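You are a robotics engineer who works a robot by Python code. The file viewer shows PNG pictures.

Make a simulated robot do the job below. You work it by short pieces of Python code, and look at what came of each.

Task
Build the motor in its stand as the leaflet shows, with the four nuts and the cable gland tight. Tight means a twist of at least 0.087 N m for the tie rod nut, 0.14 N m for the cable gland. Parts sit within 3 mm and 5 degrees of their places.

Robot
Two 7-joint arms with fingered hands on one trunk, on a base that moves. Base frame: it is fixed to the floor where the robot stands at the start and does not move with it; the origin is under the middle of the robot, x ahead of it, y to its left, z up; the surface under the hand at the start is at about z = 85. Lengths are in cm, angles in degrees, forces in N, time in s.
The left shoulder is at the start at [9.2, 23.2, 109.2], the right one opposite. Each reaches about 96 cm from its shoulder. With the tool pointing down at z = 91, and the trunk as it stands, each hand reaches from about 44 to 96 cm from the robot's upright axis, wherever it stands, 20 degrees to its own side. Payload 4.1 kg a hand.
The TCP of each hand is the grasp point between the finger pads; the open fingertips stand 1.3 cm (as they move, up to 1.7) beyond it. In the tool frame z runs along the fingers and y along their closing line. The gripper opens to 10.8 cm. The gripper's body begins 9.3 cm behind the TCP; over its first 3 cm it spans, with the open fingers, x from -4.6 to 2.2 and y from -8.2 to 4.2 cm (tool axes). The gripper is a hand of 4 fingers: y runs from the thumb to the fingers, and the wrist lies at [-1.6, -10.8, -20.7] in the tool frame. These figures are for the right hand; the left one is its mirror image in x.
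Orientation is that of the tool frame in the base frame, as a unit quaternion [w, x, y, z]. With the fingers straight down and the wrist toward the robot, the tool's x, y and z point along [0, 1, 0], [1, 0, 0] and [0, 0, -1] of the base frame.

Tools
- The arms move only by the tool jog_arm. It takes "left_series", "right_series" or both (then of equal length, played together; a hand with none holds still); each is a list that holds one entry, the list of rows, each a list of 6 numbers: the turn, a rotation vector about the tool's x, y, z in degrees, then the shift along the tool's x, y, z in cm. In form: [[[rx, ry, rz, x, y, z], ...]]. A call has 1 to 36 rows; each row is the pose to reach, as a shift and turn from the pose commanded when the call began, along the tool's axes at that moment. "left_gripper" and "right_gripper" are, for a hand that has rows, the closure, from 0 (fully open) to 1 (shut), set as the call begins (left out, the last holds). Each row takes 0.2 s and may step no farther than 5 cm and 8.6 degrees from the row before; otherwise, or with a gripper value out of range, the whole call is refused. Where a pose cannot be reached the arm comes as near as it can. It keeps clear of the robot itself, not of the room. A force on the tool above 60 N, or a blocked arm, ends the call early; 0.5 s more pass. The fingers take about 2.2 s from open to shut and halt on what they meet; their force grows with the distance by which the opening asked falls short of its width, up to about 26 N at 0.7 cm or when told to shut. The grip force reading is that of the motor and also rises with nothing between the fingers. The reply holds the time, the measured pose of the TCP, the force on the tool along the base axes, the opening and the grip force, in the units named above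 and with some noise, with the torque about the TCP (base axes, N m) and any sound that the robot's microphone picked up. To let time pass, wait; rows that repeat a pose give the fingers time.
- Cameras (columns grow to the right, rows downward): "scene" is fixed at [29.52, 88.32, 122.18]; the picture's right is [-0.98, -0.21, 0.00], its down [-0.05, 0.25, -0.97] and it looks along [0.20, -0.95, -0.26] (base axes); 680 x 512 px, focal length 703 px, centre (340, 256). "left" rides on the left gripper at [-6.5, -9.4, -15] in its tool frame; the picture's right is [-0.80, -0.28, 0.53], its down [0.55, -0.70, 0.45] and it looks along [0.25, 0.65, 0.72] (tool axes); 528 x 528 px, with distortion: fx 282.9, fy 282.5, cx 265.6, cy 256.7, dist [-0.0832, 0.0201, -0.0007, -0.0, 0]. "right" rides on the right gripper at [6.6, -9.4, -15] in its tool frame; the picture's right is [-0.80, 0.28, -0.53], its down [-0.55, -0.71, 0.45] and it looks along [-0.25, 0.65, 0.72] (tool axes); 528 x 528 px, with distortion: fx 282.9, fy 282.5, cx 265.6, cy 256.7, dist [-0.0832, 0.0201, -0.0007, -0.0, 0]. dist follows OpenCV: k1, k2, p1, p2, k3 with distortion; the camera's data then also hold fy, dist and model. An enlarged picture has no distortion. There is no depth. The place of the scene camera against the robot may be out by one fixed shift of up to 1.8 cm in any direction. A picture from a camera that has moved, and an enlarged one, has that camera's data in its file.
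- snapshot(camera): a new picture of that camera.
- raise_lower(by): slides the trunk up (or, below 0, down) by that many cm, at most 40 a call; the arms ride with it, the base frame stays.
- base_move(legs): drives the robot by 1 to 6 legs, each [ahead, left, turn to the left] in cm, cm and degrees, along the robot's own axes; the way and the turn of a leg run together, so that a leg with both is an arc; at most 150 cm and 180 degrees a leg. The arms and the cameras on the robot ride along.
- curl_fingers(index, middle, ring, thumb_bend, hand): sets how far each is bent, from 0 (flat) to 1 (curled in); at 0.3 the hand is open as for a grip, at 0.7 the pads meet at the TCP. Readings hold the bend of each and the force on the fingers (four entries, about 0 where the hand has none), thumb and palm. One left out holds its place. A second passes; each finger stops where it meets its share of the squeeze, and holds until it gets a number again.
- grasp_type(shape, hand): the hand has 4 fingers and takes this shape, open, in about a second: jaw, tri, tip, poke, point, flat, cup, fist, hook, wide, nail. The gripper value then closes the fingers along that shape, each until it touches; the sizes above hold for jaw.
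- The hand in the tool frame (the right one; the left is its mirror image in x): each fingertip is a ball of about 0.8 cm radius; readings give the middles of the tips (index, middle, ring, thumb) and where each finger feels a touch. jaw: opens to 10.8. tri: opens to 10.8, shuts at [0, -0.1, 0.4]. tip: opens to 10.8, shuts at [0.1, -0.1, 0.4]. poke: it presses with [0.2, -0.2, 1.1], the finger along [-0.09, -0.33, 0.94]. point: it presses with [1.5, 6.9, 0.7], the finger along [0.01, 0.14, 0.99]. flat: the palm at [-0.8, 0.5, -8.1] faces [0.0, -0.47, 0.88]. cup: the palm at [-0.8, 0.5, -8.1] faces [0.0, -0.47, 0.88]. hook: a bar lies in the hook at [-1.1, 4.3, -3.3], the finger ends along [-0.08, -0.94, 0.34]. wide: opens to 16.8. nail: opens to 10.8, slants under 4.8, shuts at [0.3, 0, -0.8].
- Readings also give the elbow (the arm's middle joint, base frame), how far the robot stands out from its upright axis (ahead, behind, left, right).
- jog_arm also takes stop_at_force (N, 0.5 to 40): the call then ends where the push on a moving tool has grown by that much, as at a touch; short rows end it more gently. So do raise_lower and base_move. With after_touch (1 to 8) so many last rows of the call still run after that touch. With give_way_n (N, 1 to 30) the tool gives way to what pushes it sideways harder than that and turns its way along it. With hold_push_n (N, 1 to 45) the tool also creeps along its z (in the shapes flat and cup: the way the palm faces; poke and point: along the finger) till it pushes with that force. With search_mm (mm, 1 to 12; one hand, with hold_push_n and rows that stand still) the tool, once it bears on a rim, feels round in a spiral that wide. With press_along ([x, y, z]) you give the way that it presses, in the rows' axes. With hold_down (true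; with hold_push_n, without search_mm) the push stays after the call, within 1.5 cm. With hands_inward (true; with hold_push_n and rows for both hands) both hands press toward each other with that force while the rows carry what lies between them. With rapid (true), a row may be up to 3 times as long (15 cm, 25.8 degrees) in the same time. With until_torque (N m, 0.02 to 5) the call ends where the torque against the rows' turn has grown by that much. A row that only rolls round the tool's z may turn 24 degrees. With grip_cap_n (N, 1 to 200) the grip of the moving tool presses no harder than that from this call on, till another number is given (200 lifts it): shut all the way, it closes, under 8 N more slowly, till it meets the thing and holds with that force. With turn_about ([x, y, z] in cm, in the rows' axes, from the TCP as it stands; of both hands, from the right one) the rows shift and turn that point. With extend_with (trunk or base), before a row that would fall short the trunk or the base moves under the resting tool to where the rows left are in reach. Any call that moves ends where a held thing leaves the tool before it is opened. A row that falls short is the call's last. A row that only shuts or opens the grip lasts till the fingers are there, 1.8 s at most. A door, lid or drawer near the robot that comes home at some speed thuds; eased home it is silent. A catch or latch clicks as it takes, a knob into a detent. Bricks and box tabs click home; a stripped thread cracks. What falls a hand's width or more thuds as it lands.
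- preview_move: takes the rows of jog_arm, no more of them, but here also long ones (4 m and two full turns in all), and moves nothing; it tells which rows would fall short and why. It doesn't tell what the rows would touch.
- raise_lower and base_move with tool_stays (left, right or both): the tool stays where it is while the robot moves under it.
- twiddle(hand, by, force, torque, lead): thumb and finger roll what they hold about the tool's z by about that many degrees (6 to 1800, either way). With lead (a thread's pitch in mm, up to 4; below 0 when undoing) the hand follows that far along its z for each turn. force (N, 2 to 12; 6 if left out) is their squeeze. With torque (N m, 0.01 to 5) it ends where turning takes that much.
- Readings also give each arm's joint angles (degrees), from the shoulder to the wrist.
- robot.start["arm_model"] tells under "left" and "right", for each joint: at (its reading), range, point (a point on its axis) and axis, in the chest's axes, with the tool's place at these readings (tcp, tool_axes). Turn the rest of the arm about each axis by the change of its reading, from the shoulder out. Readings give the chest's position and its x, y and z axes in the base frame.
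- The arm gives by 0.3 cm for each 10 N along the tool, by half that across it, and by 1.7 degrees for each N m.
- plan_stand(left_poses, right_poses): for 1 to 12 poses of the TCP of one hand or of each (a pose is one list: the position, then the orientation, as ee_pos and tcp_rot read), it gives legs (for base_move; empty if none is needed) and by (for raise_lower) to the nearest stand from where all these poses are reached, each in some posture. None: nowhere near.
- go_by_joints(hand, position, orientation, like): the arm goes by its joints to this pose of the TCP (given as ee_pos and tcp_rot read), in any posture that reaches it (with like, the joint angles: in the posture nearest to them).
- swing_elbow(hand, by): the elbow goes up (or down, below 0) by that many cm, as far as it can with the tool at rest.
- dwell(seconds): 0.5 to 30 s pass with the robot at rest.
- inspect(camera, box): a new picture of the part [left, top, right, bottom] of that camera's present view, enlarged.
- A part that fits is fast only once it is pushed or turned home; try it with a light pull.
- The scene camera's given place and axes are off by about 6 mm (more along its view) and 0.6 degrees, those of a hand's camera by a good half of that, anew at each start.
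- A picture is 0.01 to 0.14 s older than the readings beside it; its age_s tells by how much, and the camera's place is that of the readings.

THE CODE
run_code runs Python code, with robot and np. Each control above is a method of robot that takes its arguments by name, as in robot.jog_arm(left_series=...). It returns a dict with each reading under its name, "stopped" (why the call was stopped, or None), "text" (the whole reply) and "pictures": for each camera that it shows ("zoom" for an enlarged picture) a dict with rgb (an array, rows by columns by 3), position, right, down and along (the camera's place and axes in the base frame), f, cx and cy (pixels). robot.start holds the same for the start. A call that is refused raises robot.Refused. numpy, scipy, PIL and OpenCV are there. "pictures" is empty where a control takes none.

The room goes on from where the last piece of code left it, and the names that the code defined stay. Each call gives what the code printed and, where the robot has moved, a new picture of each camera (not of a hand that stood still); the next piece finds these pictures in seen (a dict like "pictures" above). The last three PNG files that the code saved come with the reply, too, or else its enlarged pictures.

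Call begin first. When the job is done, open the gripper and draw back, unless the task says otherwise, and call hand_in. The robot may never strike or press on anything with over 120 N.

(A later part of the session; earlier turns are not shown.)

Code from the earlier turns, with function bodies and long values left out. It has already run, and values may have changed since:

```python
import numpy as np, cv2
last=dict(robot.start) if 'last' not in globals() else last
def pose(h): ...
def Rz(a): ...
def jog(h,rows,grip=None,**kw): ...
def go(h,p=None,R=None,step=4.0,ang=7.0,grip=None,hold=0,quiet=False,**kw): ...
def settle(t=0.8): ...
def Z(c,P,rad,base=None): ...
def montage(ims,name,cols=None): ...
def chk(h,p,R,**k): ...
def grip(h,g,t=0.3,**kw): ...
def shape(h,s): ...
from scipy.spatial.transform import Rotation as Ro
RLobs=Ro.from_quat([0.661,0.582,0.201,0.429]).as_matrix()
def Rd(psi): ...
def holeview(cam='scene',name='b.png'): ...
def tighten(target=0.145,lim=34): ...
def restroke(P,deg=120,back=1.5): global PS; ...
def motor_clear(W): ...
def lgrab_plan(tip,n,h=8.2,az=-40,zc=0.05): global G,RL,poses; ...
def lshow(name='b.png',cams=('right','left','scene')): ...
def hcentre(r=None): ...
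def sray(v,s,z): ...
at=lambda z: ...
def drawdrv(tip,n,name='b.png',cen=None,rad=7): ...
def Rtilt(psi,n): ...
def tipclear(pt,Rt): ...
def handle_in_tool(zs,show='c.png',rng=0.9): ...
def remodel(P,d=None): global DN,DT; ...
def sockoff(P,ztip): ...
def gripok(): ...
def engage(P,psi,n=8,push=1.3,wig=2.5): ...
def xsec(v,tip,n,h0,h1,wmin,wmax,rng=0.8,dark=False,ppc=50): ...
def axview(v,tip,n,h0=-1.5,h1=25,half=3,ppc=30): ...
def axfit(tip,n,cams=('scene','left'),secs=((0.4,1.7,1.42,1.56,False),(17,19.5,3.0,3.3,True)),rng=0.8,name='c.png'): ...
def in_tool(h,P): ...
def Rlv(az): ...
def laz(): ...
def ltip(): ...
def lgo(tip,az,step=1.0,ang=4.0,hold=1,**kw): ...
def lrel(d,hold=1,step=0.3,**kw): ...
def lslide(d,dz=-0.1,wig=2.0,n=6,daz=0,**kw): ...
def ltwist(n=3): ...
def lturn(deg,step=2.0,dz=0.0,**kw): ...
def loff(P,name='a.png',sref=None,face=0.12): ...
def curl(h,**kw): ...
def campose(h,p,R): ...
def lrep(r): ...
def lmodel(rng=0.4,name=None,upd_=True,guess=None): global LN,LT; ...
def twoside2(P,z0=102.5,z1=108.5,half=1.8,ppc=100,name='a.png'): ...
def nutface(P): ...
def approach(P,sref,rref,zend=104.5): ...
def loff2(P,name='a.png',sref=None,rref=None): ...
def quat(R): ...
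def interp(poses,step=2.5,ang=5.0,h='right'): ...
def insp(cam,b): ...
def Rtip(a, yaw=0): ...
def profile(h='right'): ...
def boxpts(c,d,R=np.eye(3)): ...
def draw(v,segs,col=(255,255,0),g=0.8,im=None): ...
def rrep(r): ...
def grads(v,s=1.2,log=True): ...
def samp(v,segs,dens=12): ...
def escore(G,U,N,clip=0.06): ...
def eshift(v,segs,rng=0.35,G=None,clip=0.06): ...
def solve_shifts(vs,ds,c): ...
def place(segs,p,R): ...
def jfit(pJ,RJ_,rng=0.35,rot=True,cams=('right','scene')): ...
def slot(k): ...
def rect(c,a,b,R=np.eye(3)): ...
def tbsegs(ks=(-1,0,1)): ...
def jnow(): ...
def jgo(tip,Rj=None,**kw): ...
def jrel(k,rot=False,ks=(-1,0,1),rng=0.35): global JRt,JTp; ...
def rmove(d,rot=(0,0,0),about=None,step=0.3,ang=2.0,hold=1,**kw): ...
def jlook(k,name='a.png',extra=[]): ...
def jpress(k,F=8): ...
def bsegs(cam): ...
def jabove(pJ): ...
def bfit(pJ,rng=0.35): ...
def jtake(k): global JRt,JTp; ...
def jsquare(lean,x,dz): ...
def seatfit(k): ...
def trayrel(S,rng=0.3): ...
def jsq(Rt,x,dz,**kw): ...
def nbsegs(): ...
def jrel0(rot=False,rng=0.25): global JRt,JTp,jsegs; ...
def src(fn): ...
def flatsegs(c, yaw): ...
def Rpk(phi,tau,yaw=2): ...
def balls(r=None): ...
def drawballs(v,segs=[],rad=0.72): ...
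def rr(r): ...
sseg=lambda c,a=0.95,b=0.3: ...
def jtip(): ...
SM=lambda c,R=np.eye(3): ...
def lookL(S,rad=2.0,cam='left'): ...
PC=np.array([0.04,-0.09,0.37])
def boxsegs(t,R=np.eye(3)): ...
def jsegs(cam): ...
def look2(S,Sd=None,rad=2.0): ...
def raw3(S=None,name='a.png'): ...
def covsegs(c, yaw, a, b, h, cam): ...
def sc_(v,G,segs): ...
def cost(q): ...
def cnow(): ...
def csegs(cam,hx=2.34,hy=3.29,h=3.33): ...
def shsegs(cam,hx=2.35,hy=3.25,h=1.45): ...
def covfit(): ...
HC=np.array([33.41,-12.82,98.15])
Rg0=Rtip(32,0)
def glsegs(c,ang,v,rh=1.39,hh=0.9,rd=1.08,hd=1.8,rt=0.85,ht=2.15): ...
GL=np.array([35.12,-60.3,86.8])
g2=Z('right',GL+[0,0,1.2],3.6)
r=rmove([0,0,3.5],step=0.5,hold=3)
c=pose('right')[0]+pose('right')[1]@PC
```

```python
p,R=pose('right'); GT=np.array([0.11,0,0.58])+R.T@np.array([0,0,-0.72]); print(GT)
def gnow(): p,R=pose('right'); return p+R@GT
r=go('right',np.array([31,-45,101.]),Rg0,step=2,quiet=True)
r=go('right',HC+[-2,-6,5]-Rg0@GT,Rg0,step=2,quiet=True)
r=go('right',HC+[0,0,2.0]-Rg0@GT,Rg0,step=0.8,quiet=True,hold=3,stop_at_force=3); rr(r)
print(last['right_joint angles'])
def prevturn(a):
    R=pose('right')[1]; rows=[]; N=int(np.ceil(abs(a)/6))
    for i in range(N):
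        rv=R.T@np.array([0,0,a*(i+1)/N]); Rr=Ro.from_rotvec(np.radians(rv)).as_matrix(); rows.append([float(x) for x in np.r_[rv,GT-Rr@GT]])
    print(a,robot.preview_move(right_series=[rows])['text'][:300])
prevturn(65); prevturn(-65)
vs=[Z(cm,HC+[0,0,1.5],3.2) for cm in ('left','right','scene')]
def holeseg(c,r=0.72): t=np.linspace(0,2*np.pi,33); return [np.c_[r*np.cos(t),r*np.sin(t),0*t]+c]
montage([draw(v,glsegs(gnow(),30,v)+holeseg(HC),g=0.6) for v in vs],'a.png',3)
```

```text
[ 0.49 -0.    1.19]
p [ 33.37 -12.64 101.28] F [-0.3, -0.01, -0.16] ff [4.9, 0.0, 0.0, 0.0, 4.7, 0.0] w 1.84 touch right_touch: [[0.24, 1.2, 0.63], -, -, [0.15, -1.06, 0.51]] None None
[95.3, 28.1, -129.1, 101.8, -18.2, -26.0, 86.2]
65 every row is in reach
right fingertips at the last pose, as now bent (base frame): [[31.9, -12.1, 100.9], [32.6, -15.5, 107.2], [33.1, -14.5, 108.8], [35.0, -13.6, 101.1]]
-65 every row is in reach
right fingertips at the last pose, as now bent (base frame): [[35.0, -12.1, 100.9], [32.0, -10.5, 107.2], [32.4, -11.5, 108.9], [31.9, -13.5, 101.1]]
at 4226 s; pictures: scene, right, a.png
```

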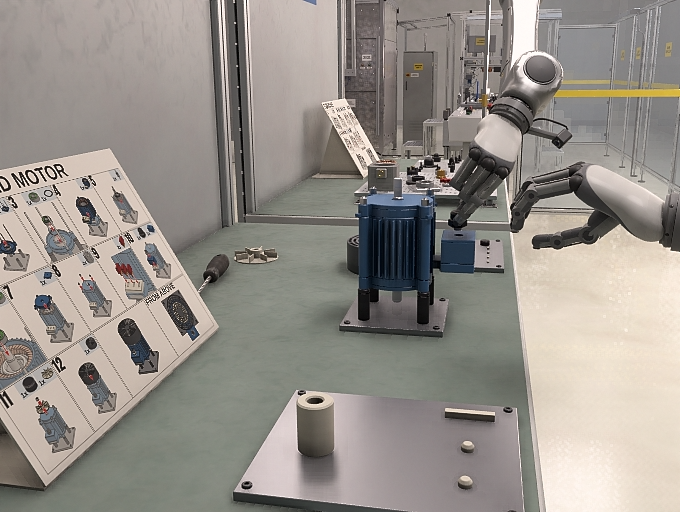

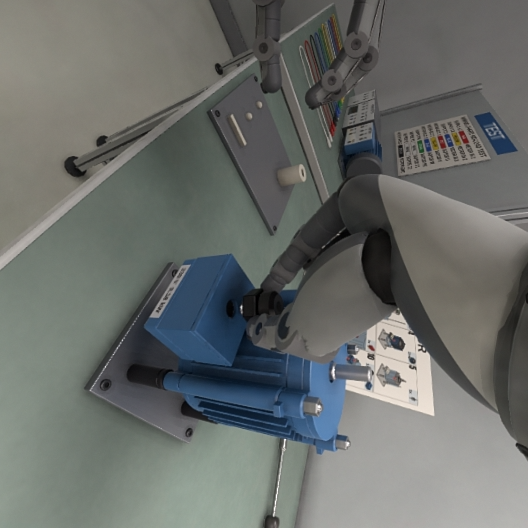

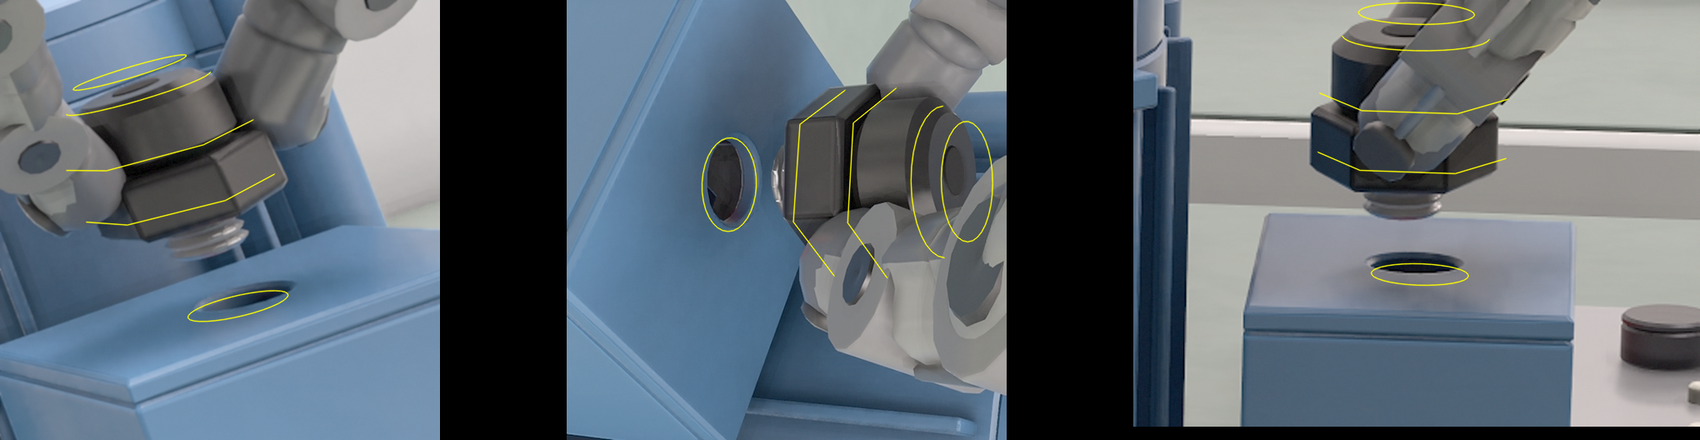

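```python
r=go('left',np.array([23,7,104.]),Rz(-8)@RLobs,step=2,quiet=True,hold=2)
def glsegs2(c,ang,v,rh=1.39,hh=0.95,L=0.68,stem=True):
    cam=np.array(v['position']); d=cam-c; az=np.arctan2(d[1],d[0]); el=np.arctan2(d[2],np.hypot(d[0],d[1]))
    A=np.radians(ang+30+60*np.arange(7)); H=np.c_[rh*np.cos(A),rh*np.sin(A),np.zeros(7)]; S=[]
    for i in range(6):
        m=np.radians(ang+60+60*i)
        if np.cos(m-az)>0.05: S+=[H[i:i+2],np.array([H[i],H[i]+[0,0,hh-0.1]]),np.array([H[i+1],H[i+1]+[0,0,hh-0.1]])]
    if stem and el<0.45:
        t=az+np.linspace(-1.3,1.3,11); S.append(np.c_[0.55*np.cos(t),0.55*np.sin(t),np.full(11,-L)])
    return [s+c for s in S]
def glfit(ang,cams=('left','right','scene'),rng=0.4,hole=True,stem=True):
    vs=[Z(cm,HC+[0,0,1.2],3.0) for cm in cams]; g=gnow(); Gs=[grads(v) for v in vs]
    dg=[eshift(v,glsegs2(g,ang,v,stem=stem),rng,G) for v,G in zip(vs,Gs)]
    dh=[eshift(v,holeseg(HC),0.25,G) for v,G in zip(vs,Gs)] if hole else [(np.zeros(3),0)]*len(vs)
    xg,rg=solve_shifts(vs,[d[0] for d in dg],g); xh,rh=solve_shifts(vs,[d[0] for d in dh],HC)
    print('gland',(g+xg).round(2),round(rg,2),[round(d[1],2) for d in dg],'hole',(HC+xh).round(2),round(rh,2),'diff',(g+xg-HC-xh).round(2))
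    montage([draw(v,glsegs2(g+a[0],ang,v,stem=stem)+(holeseg(HC+b[0]) if hole else []),g=0.6) for v,a,b in zip(vs,dg,dh)],'a.png',3)
    return g+xg,HC+xh
g,h=glfit(30)
```

```text
gland [ 33.61 -12.64  99.83] 0.18 [0.23, 0.22, 0.23] hole [ 33.39 -12.85  98.33] 0.15 diff [0.22 0.21 1.5 ]
at 4228 s; pictures: scene, left, a.png
```

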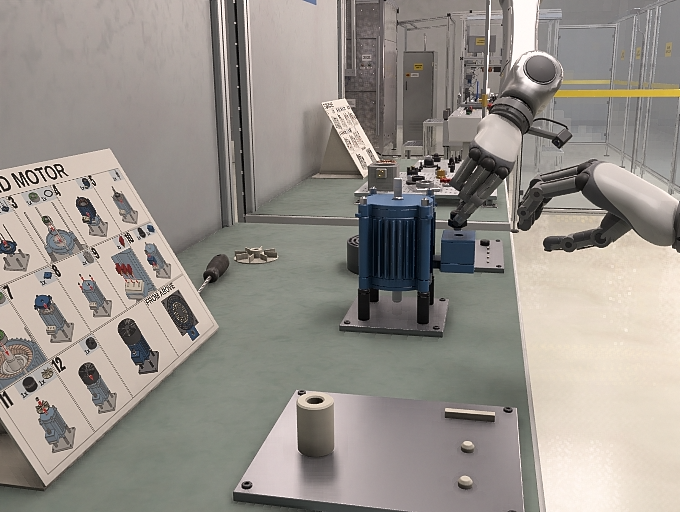

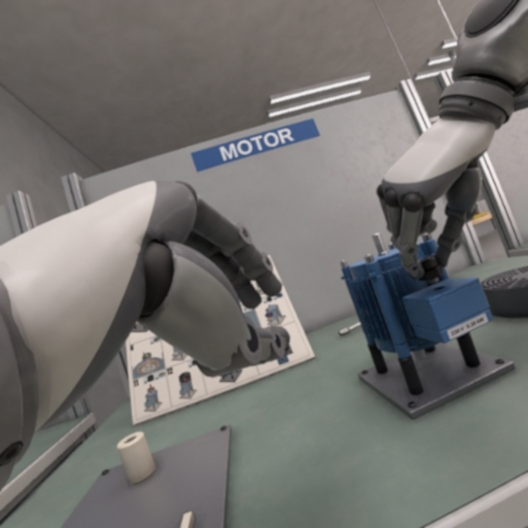

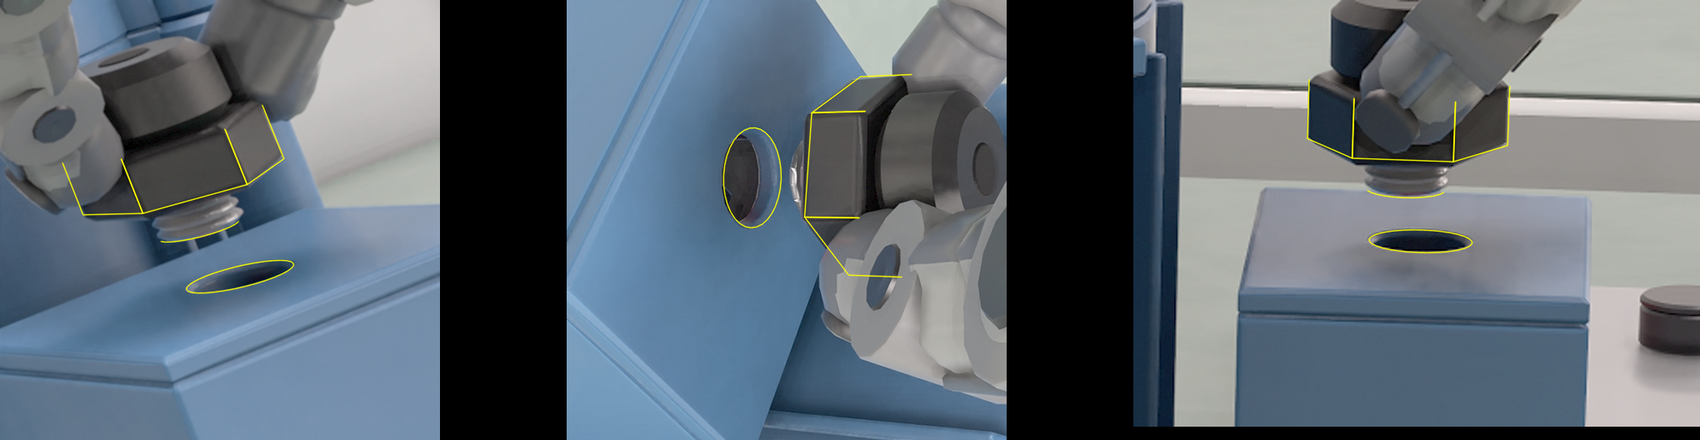

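```python
p,R=pose('right'); GT=R.T@(g-p); HC=h.copy(); print(GT)
r=rmove([-0.22,-0.21,-0.3],step=0.15,hold=1)
r=rmove([0,0,0],rot=(0,0,55),about=GT,ang=4,hold=3,stop_at_force=3); rr(r); print(gnow(),last['right_joint angles'])
g,h=glfit(85)
```

```text
[ 0.55 -0.    1.36]
p [ 33.18 -13.18 101.12] F [0.0, 0.14, 0.32] ff [4.7, 0.0, 0.0, 0.0, 4.6, 0.0] w 1.76 touch right_touch: [[0.11, 1.22, 0.47], -, -, [0.08, -1.12, 0.55]] None None
[ 33.32 -12.97  99.67] [73.3, 33.6, -96.2, 75.2, -35.7, 43.3, 43.8]
gland [ 33.25 -12.86  99.59] 0.13 [0.23, 0.22, 0.22] hole [ 33.35 -12.81  98.28] 0.22 diff [-0.1  -0.05  1.3 ]
at 4233 s; pictures: scene, right, a.png
```

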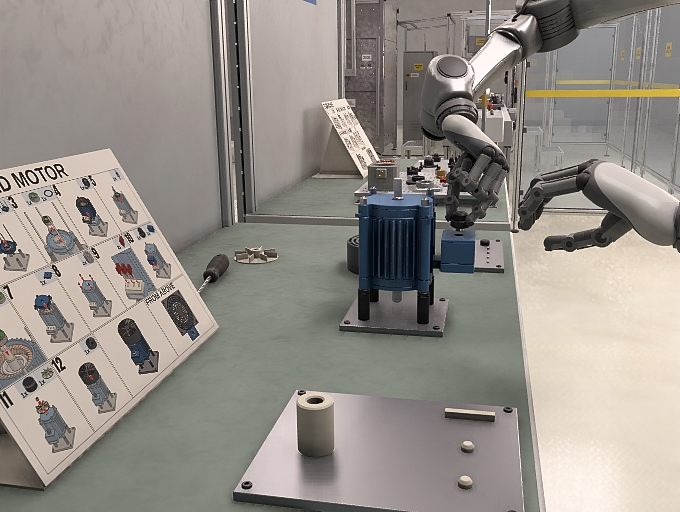

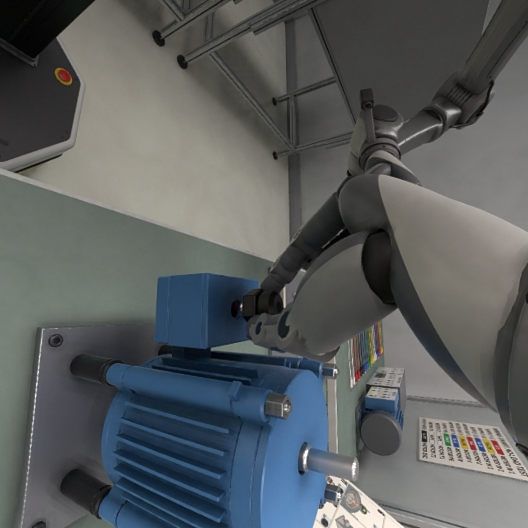

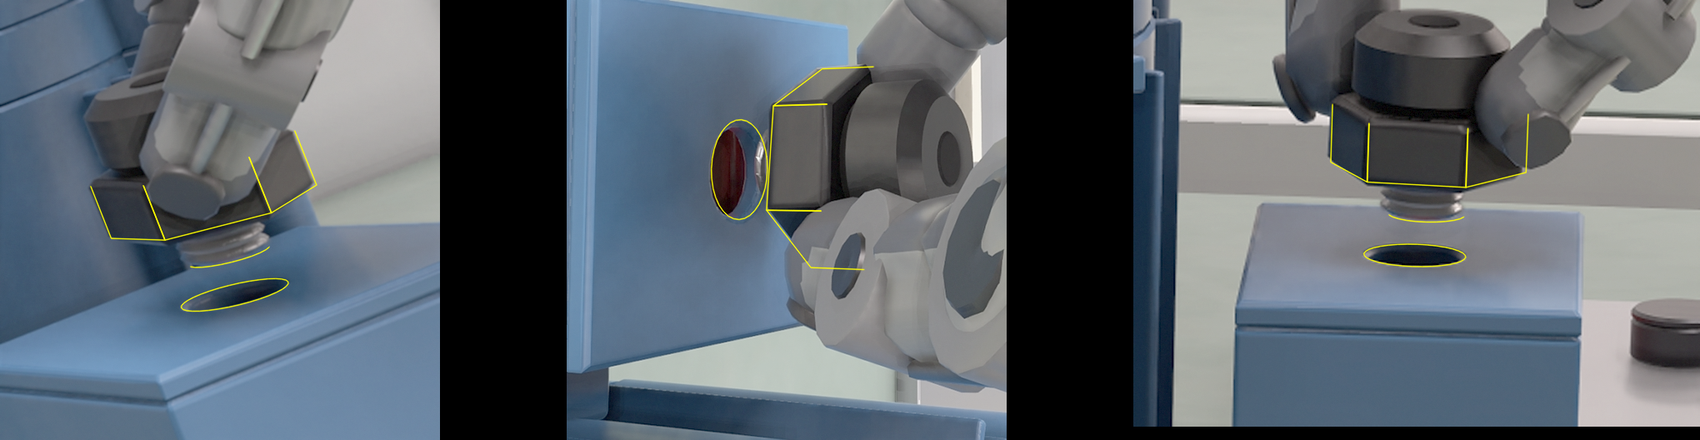

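```python
r=rmove([0.08,0.04,-0.4],step=0.1,hold=3); rr(r); print(gnow()-HC)
for i in range(8):
    r=rmove([0,0,-0.12],step=0.06,hold=4); rr(r); print(gnow()-HC)
    if np.linalg.norm(r['right_mean force'])>1.2 or r.get('heard'): break
g,h=glfit(85,hole=False,stem=False)
```

```text
p [ 33.27 -13.13 100.79] F [0.23, -0.03, 0.14] ff [4.8, 0.0, 0.0, 0.0, 4.6, 0.0] w 1.76 touch right_touch: [[0.08, 1.15, 0.62], -, -, [0.07, -1.08, 0.5]] None None
[ 0.02 -0.07  1.01]
p [ 33.26 -13.16 100.62] F [0.15, -1.26, 0.15] ff [4.7, 0.0, 0.0, 0.0, 5.6, 0.0] w 1.74 touch right_touch: [[0.12, 1.1, 0.49], -, -, [0.06, -1.1, 0.51]] None None
[ 0.01 -0.1   0.84]
gland [ 33.33 -12.69  98.98] 0.18 [0.23, 0.22, 0.23] hole [ 33.39 -12.85  98.33] 0.0 diff [-0.06  0.16  0.65]
at 4236 s; pictures: scene, right, a.png
```

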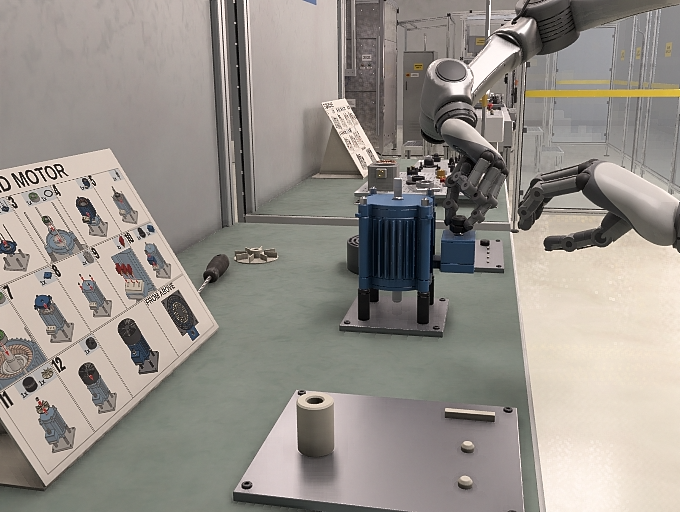

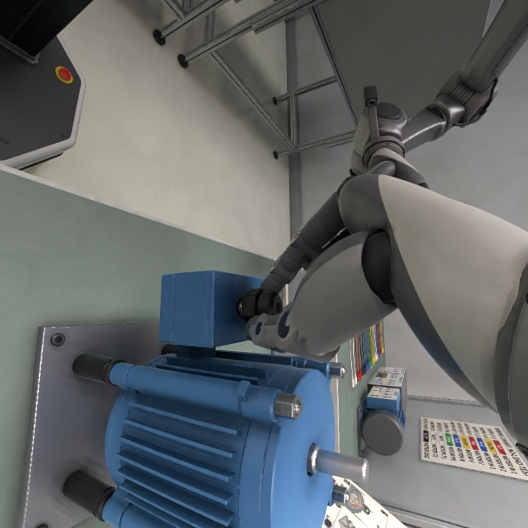

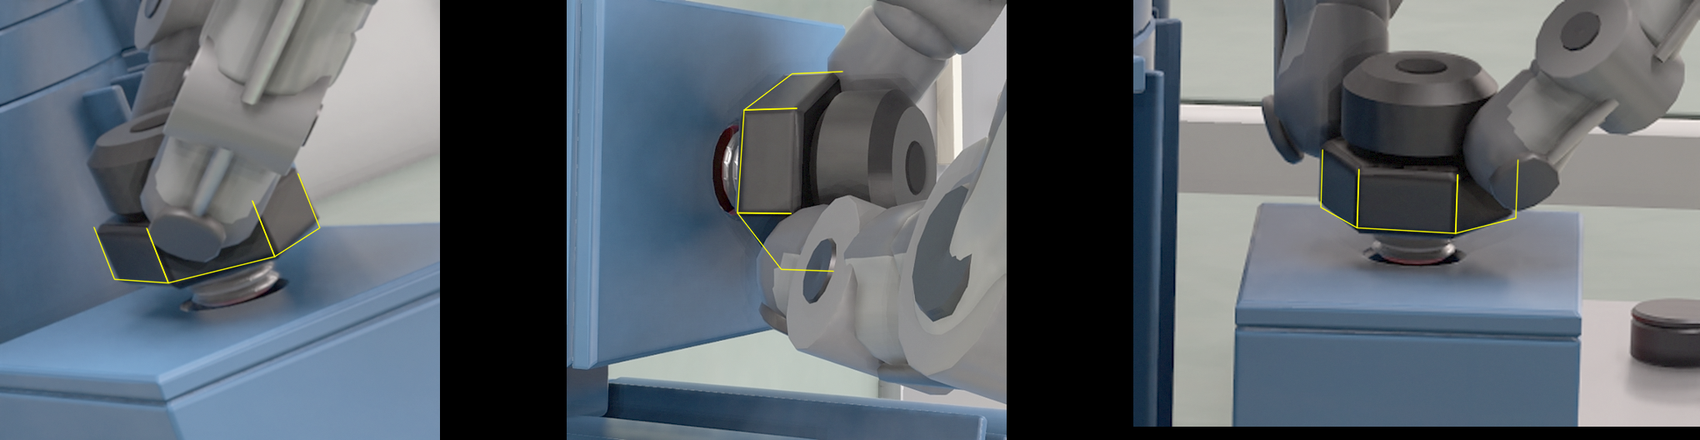

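```python
def yawnow():
    R=pose('right')[1]; return np.degrees(np.arctan2(R[1,1],R[0,1]))-90
def gturn(a,push=2,ang=4,tq=None,hold=3):
    R=pose('right')[1]; kw={}
    if push: kw=dict(hold_push_n=push,press_along=[float(x) for x in R.T@np.array([0,0,-1.])])
    if tq: kw['until_torque']=tq
    r=rmove([0,0,0],rot=(0,0,a),about=GT,ang=ang,hold=hold,**kw); rr(r); print('  yaw %.0f'%yawnow(),'g',(gnow()-HC).round(2),'T',r['right_torque']); return r
r=rmove([0,-0.06,0],step=0.06,hold=3); rr(r)
r=gturn(-50,tq=0.15)
r=gturn(-45,tq=0.15)
g,h=glfit(30+yawnow(),hole=False,stem=False)
```

```text
p [ 33.29 -13.18 100.63] F [-0.37, -1.43, -0.17] ff [5.3, 0.0, 0.0, 0.1, 5.1, 0.1] w 1.74 touch right_touch: [[0.15, 1.17, 0.48], -, -, [0.08, -1.13, 0.51]] None None
p [ 33.07 -12.97 100.31] F [-1.56, 0.58, 1.68] ff [6.1, 0.1, 0.1, 0.0, 4.8, 0.0] w 1.71 touch right_touch: [[0.03, 1.17, 0.57], -, -, [-0.04, -1.03, 0.44]] None None
  yaw 5 g [-0.06 -0.09  0.53] T [0.04, 0.01, 0.02]
p [ 33.36 -12.74 100.46] F [-0.06, 0.12, 1.32] ff [6.0, 0.0, 0.0, 0.1, 5.8, 0.0] w 1.88 touch right_touch: [[0.21, 1.18, 0.59], -, -, [-0.03, -1.07, 0.38]] None None
  yaw -40 g [ 0.18 -0.05  0.68] T [0.04, 0.01, 0.04]
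gland [ 33.39 -12.8   98.78] 0.1 [0.23, 0.2, 0.2] hole [ 33.39 -12.85  98.33] 0.0 diff [-0.    0.05  0.45]
at 4244 s; pictures: scene, right, a.png
```

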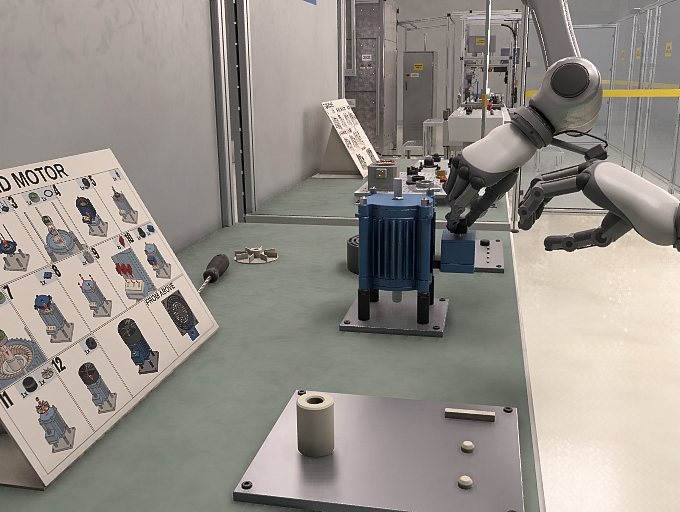

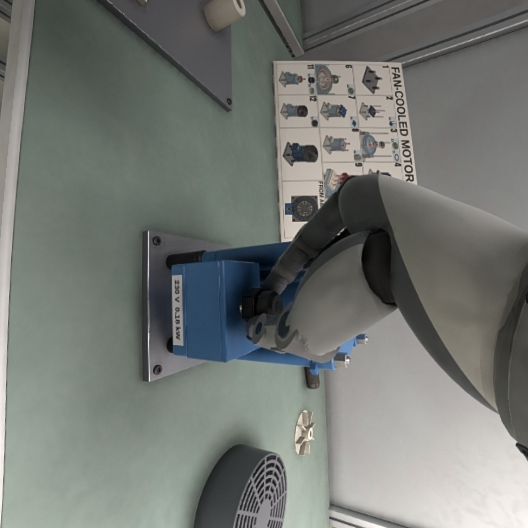

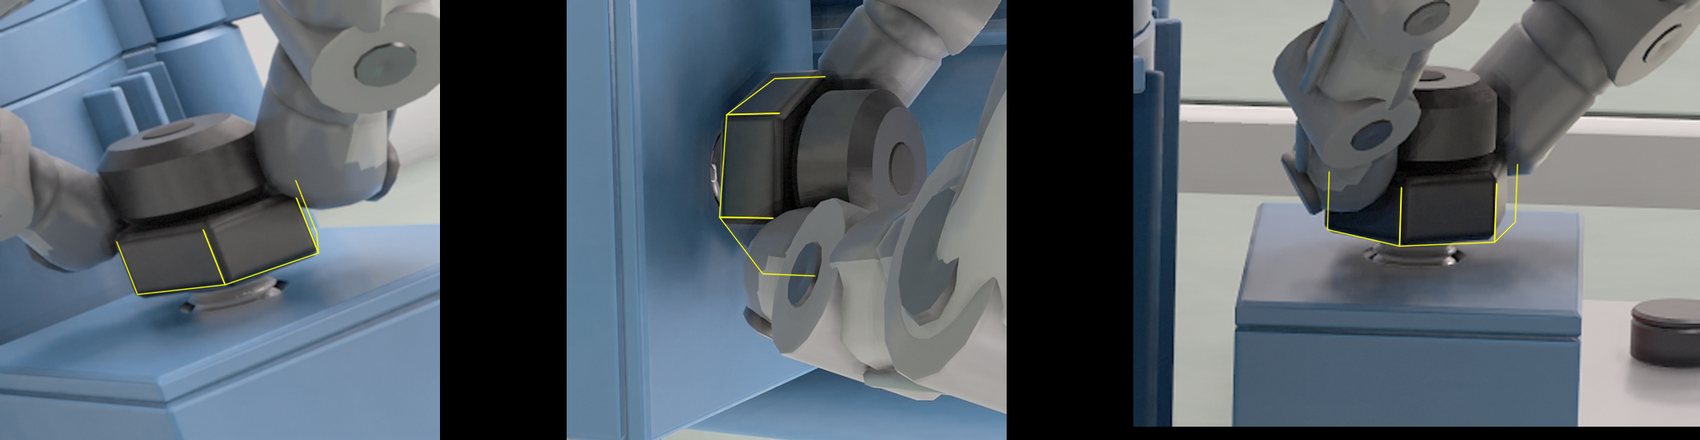

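```python
r=gturn(-22,tq=0.08,ang=2)
vs=[Z(cm,HC+[1,0,3],6) for cm in ('left','scene')]
montage([draw(v,[],g=0.7) for v in vs],'a.png')
```

```text
p [ 33.32 -12.68 100.35] F [-0.32, 1.13, 1.48] ff [5.9, 0.0, 0.1, 0.0, 6.0, 0.1] w 1.88 touch right_touch: [[0.07, 1.18, 0.53], -, -, [-0.03, -1.09, 0.32]] None None
  yaw -62 g [ 0.06 -0.06  0.57] T [0.04, -0.01, 0.03]
at 4247 s; pictures: scene, right, a.png
```

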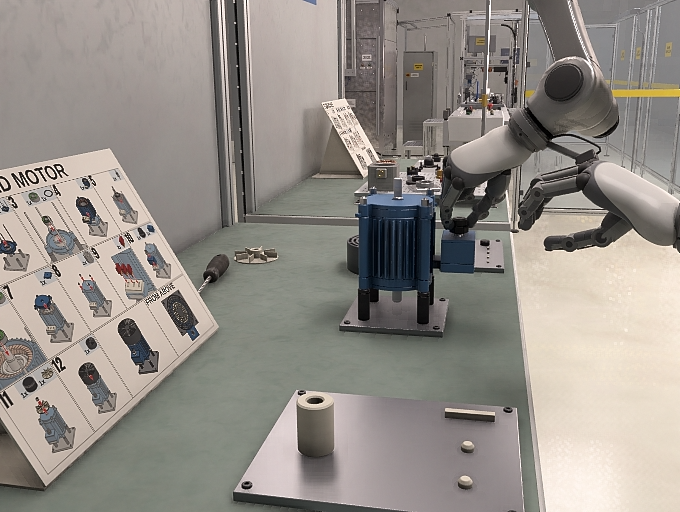

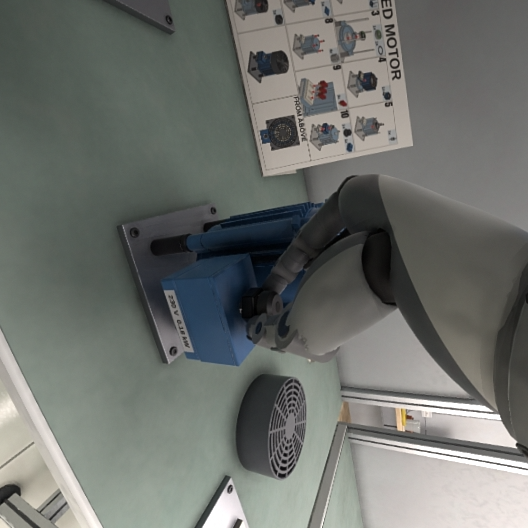

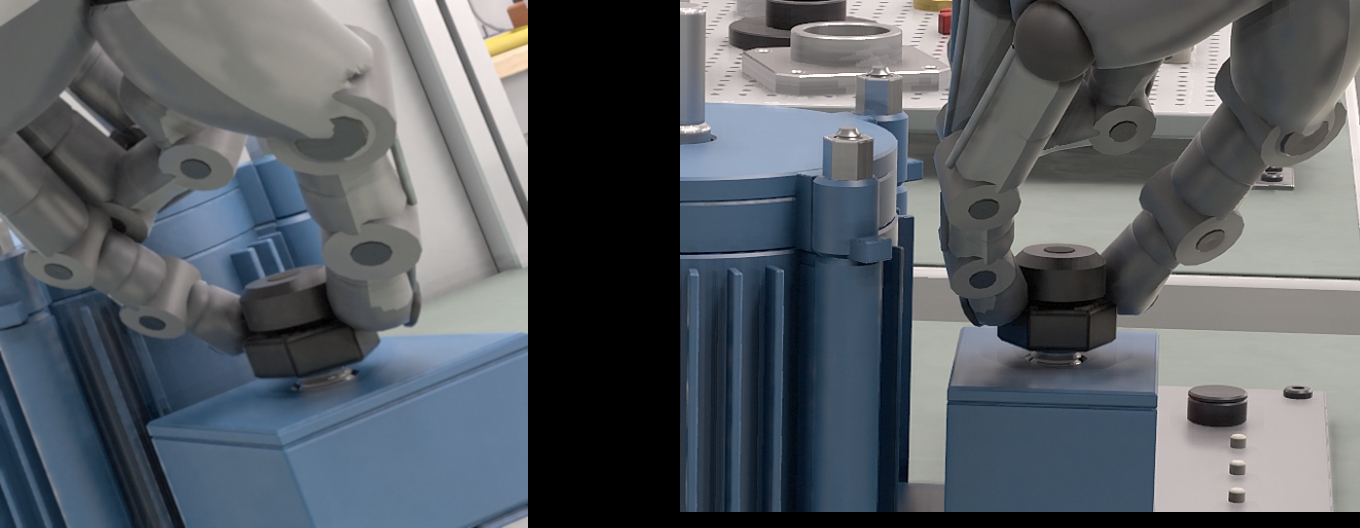

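```python
def gback(yw,h,g=0.68):
    r=jog('right',[[0]*6]*3,grip=g)
    y0=yawnow(); p,R=pose('right'); g0=gnow(); g1=HC+[0.03,-0.08,h+0.05]; N=int(np.ceil(abs(yw-y0)/6))
    R1=Rtip(32,yw); rv=Ro.from_matrix((Rz(yw-y0)@R).T@R1).as_rotvec()
    poses=[]
    for i in range(N):
        s=(i+1)/N; Ri=Rz((yw-y0)*s)@R@Ro.from_rotvec(rv*s).as_matrix(); gi=g0+(g1-g0)*min(1,3*s)+[0,0,0.25*np.sin(np.pi*s)]
        poses.append(np.r_[np.degrees(Ro.from_matrix(R.T@Ri).as_rotvec()),R.T@(gi-Ri@GT-p)])
    r=jog('right',poses+[poses[-1]]*2,stop_at_force=4)
    if r['stopped']: print('BACK STOPPED',r['stopped']); rr(r)
    e=g1-gnow()
    if np.linalg.norm(e)>0.18 and not r['stopped']: r=rmove(e,step=0.1,hold=2)
    print('back: yaw %.0f'%yawnow(),(gnow()-HC).round(2)); return r
def gclose(cap=6,g=0.93):
    r=jog('right',[[0]*6]*7,grip=g,grip_cap_n=cap); rr(r); return r
def gheight():
    v=Z('scene',HC+[0,0,1],2.5); d,s=eshift(v,glsegs2(HC+[0,0,0.3],30+yawnow(),v,stem=False),0.45,grads(v)); print('height %.2f'%(0.3+d[2]/0.94),'dx %.2f'%d[0],round(s,2)); return draw(v,glsegs2(HC+[0,0,0.3]+d,30+yawnow(),v,stem=False),g=0.6)
im0=gheight()
r=gback(58,0.45); im1=gheight()
if not r['stopped']:
    r=gclose(); r=gturn(-120,tq=0.1); im2=gheight()
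montage([im0,im1,im2],'a.png',3)
```

```text
height 0.46 dx 0.03 0.21
back: yaw 58 [-0.09 -0.19  0.32]
height 0.46 dx 0.02 0.21
p [ 33.24 -13.2  100.17] F [-0.49, 0.36, 0.78] ff [5.5, 0.0, 0.0, 0.1, 4.7, 0.0] w 1.82 touch right_touch: [[0.15, 1.27, 0.61], -, -, [0.19, -1.31, 0.54]] None None
p [ 33.32 -12.66 100.22] F [-0.02, 1.31, 2.42] ff [5.9, 0.0, 0.0, 0.0, 5.8, 0.0] w 1.92 touch right_touch: [[0.11, 1.23, 0.63], -, -, [0.08, -1.15, 0.46]] None None
  yaw -62 g [ 0.05 -0.02  0.44] T [0.03, -0.03, 0.0]
height 0.33 dx -0.10 0.2
at 4264 s; pictures: scene, a.png
```

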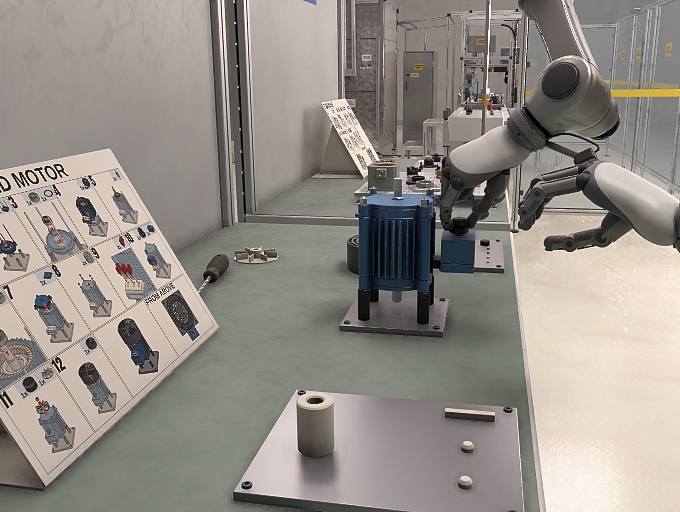

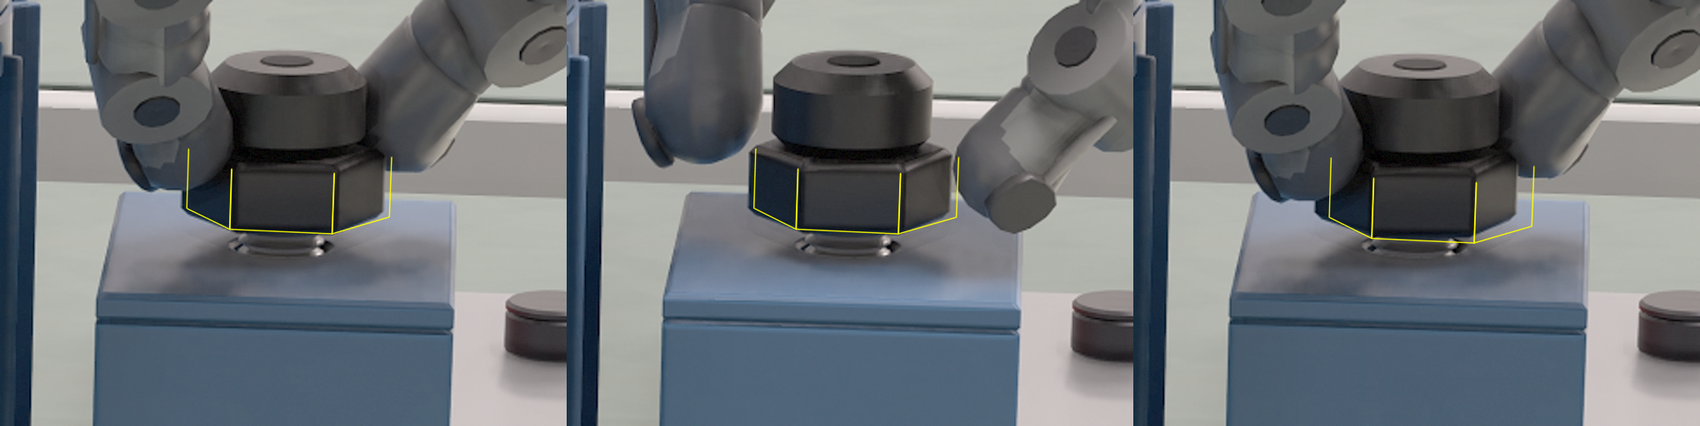

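```python
hh=0.41; ims=[]
for k in range(4):
    r=gback(58,hh+0.05)
    if r['stopped']: break
    ims.append(draw(Z('scene',HC+[0,0,1],2.5),[],g=0.6))
    r=gclose(); r=gturn(-120,tq=0.1); hh-=0.05
    if r['stopped'] or yawnow()>-55: break
ims.append(draw(Z('scene',HC+[0,0,1],2.5),[],g=0.6))
montage(ims,'a.png',3)
```

```text
back: yaw 58 [ 0.07 -0.08  0.49]
p [ 33.22 -13.09 100.19] F [-1.47, 0.92, 0.71] ff [6.9, 0.0, 0.1, 0.0, 3.8, 0.0] w 1.87 touch right_touch: [[0.08, 1.21, 0.63], -, -, [-0.04, -1.08, 0.47]] None None
p [ 33.42 -12.77 100.2 ] F [0.07, 3.52, 1.77] ff [7.6, 0.0, 0.1, 0.0, 4.7, 0.0] w 1.84 touch right_touch: [[0.15, 1.12, 0.59], -, -, [-0.13, -1.1, 0.29]] None None
  yaw -62 g [ 0.15 -0.14  0.42] T [0.03, -0.06, 0.0]
back: yaw 58 [ 0.16 -0.03  0.35]
p [ 33.41 -13.09 100.15] F [0.73, 0.3, 0.5] ff [4.4, 0.1, 0.0, 0.0, 5.5, 0.0] w 2.06 touch right_touch: [[0.07, 1.04, 0.56], -, -, [-0.03, -1.1, 0.32]] None None
p [ 33.31 -12.71 100.23] F [1.27, -1.18, 1.43] ff [5.1, 0.0, 0.0, 0.0, 4.5, 0.1] w 1.83 touch right_touch: [[0.08, 1.14, 0.58], -, -, [-0.05, -1.11, 0.4]] None None
  yaw -62 g [ 0.04 -0.09  0.45] T [-0.01, -0.01, -0.03]
back: yaw 58 [ 0.01 -0.12  0.47]
p [ 33.25 -13.16 100.26] F [-0.11, 0.32, 0.74] ff [5.9, 0.0, 0.0, 0.0, 5.2, 0.0] w 1.7 touch right_touch: [[0.13, 1.11, 0.72], -, -, [-0.04, -1.27, 0.4]] None None
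p [ 33.23 -12.75 100.14] F [2.81, 2.08, 2.38] ff [8.1, 0.1, 0.0, 0.1, 4.6, 0.0] w 1.9 touch right_touch: [[0.0, 1.19, 0.52], -, -, [-0.04, -1.11, 0.42]] None None
  yaw -62 g [-0.04 -0.13  0.36] T [0.02, -0.04, 0.04]
back: yaw 58 [ 0.01 -0.16  0.28]
p [ 33.25 -13.23 100.1 ] F [-0.78, 0.26, 0.65] ff [3.7, 0.0, 0.1, 0.0, 2.0, 0.0] w 1.97 touch right_touch: [[0.1, 1.11, 0.68], -, -, [-0.12, -1.19, 0.26]] None None
p [ 33.2  -12.76 100.27] F [2.5, 0.89, 1.64] ff [7.5, 0.1, 0.0, 0.0, 3.8, 0.0] w 1.96 touch right_touch: [[0.03, 1.2, 0.54], -, -, [0.03, -1.15, 0.36]] None None
  yaw -62 g [-0.07 -0.14  0.49] T [0.01, -0.03, 0.04]
at 4329 s; pictures: scene, a.png
```

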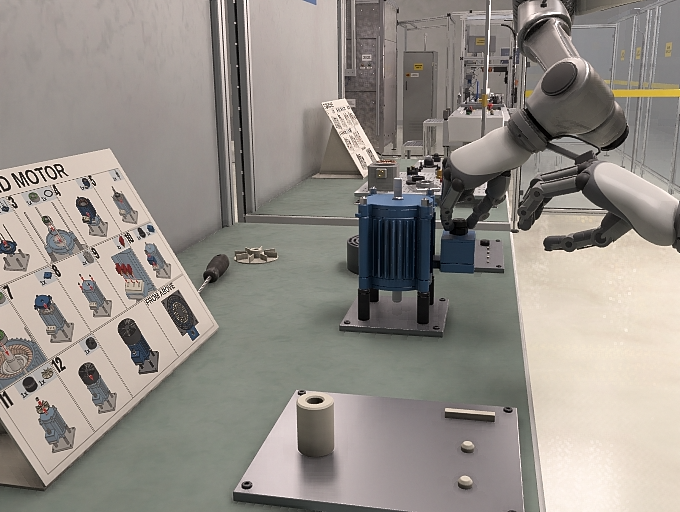

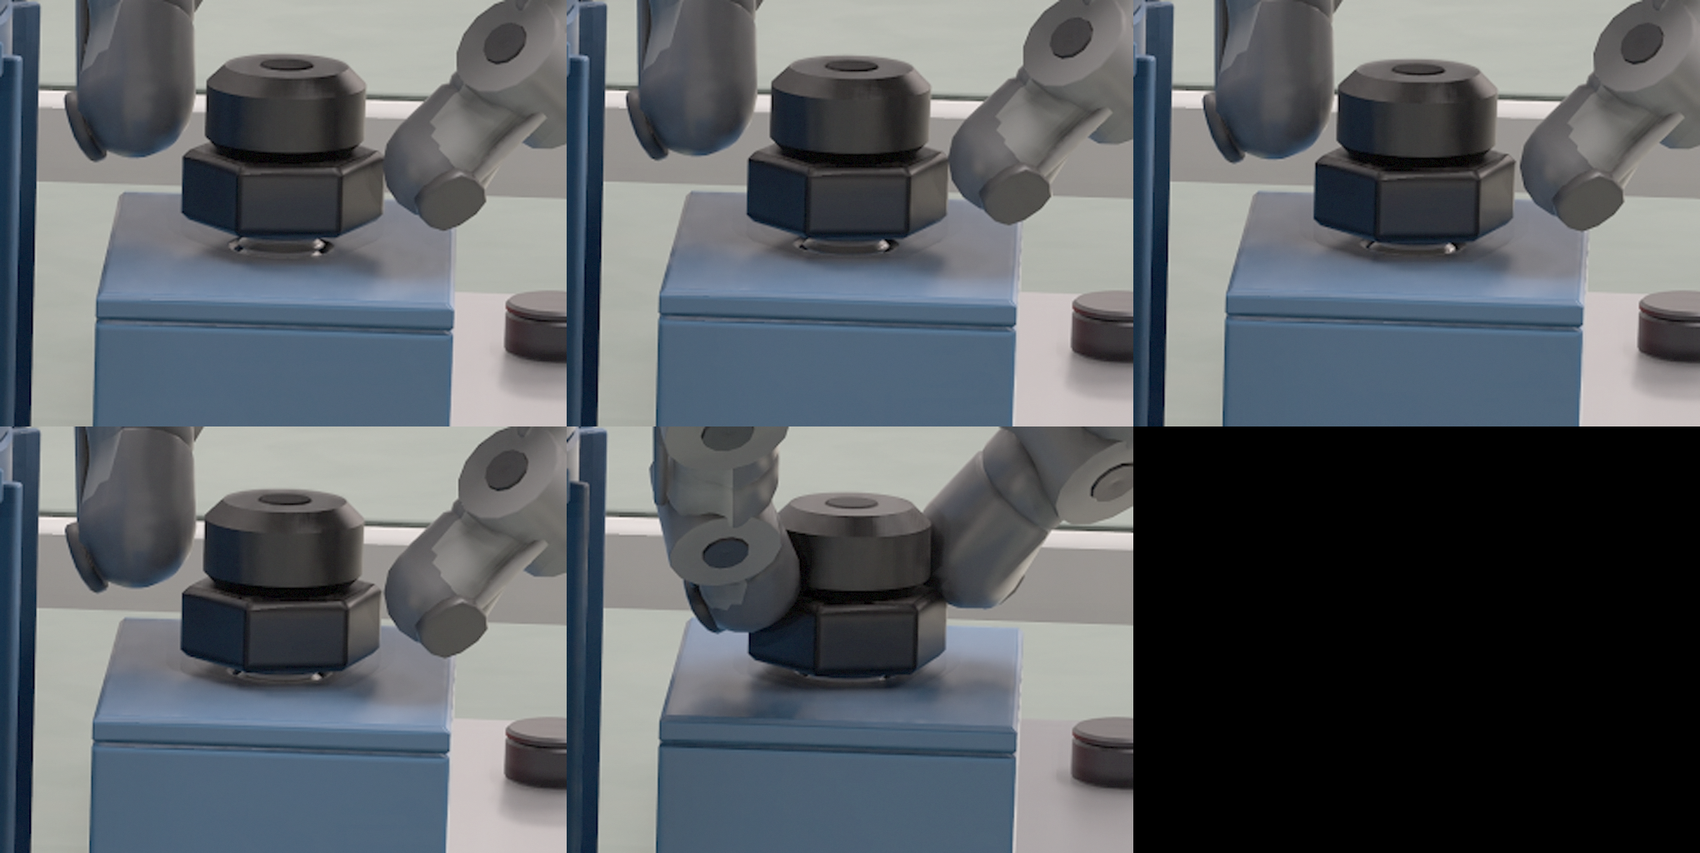

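```python
def hexfit(h0=0.2,cams=('scene','left')):
    vs=[Z(cm,HC+[0,0,0.9],2.5) for cm in cams]; Gs=[grads(v) for v in vs]; best=None
    def ev(a): 
        o=[eshift(v,glsegs2(HC+[0,0,h0],a,v,stem=False),0.25,G,clip=0.1) for v,G in zip(vs,Gs)]; return sum(x[1] for x in o),o
    A=np.arange(0,60,4.); s=[ev(a)[0] for a in A]; a=A[int(np.argmax(s))]
    A=a+np.arange(-3,3.1,1); s=[ev(a)[0] for a in A]; a=A[int(np.argmax(s))]; sc,o=ev(a)
    hexfit.ims=[draw(v,glsegs2(HC+[0,0,h0]+x[0],a,v,stem=False),g=0.6) for v,x in zip(vs,o)]
    print('hex yaw %.0f'%((a-30+30)%60-30),'height %.2f'%(h0+o[0][0][2]/0.94),round(sc,2)); return (a-30+30)%60-30, h0+o[0][0][2]/0.94
r=gback(50,0.2); a,hh=hexfit(); montage(hexfit.ims,'a.png')
```

```text
back: yaw 50 [-0.03  0.07  0.21]
hex yaw 15 height 0.32 0.55
at 4336 s; pictures: scene, right, a.png
```

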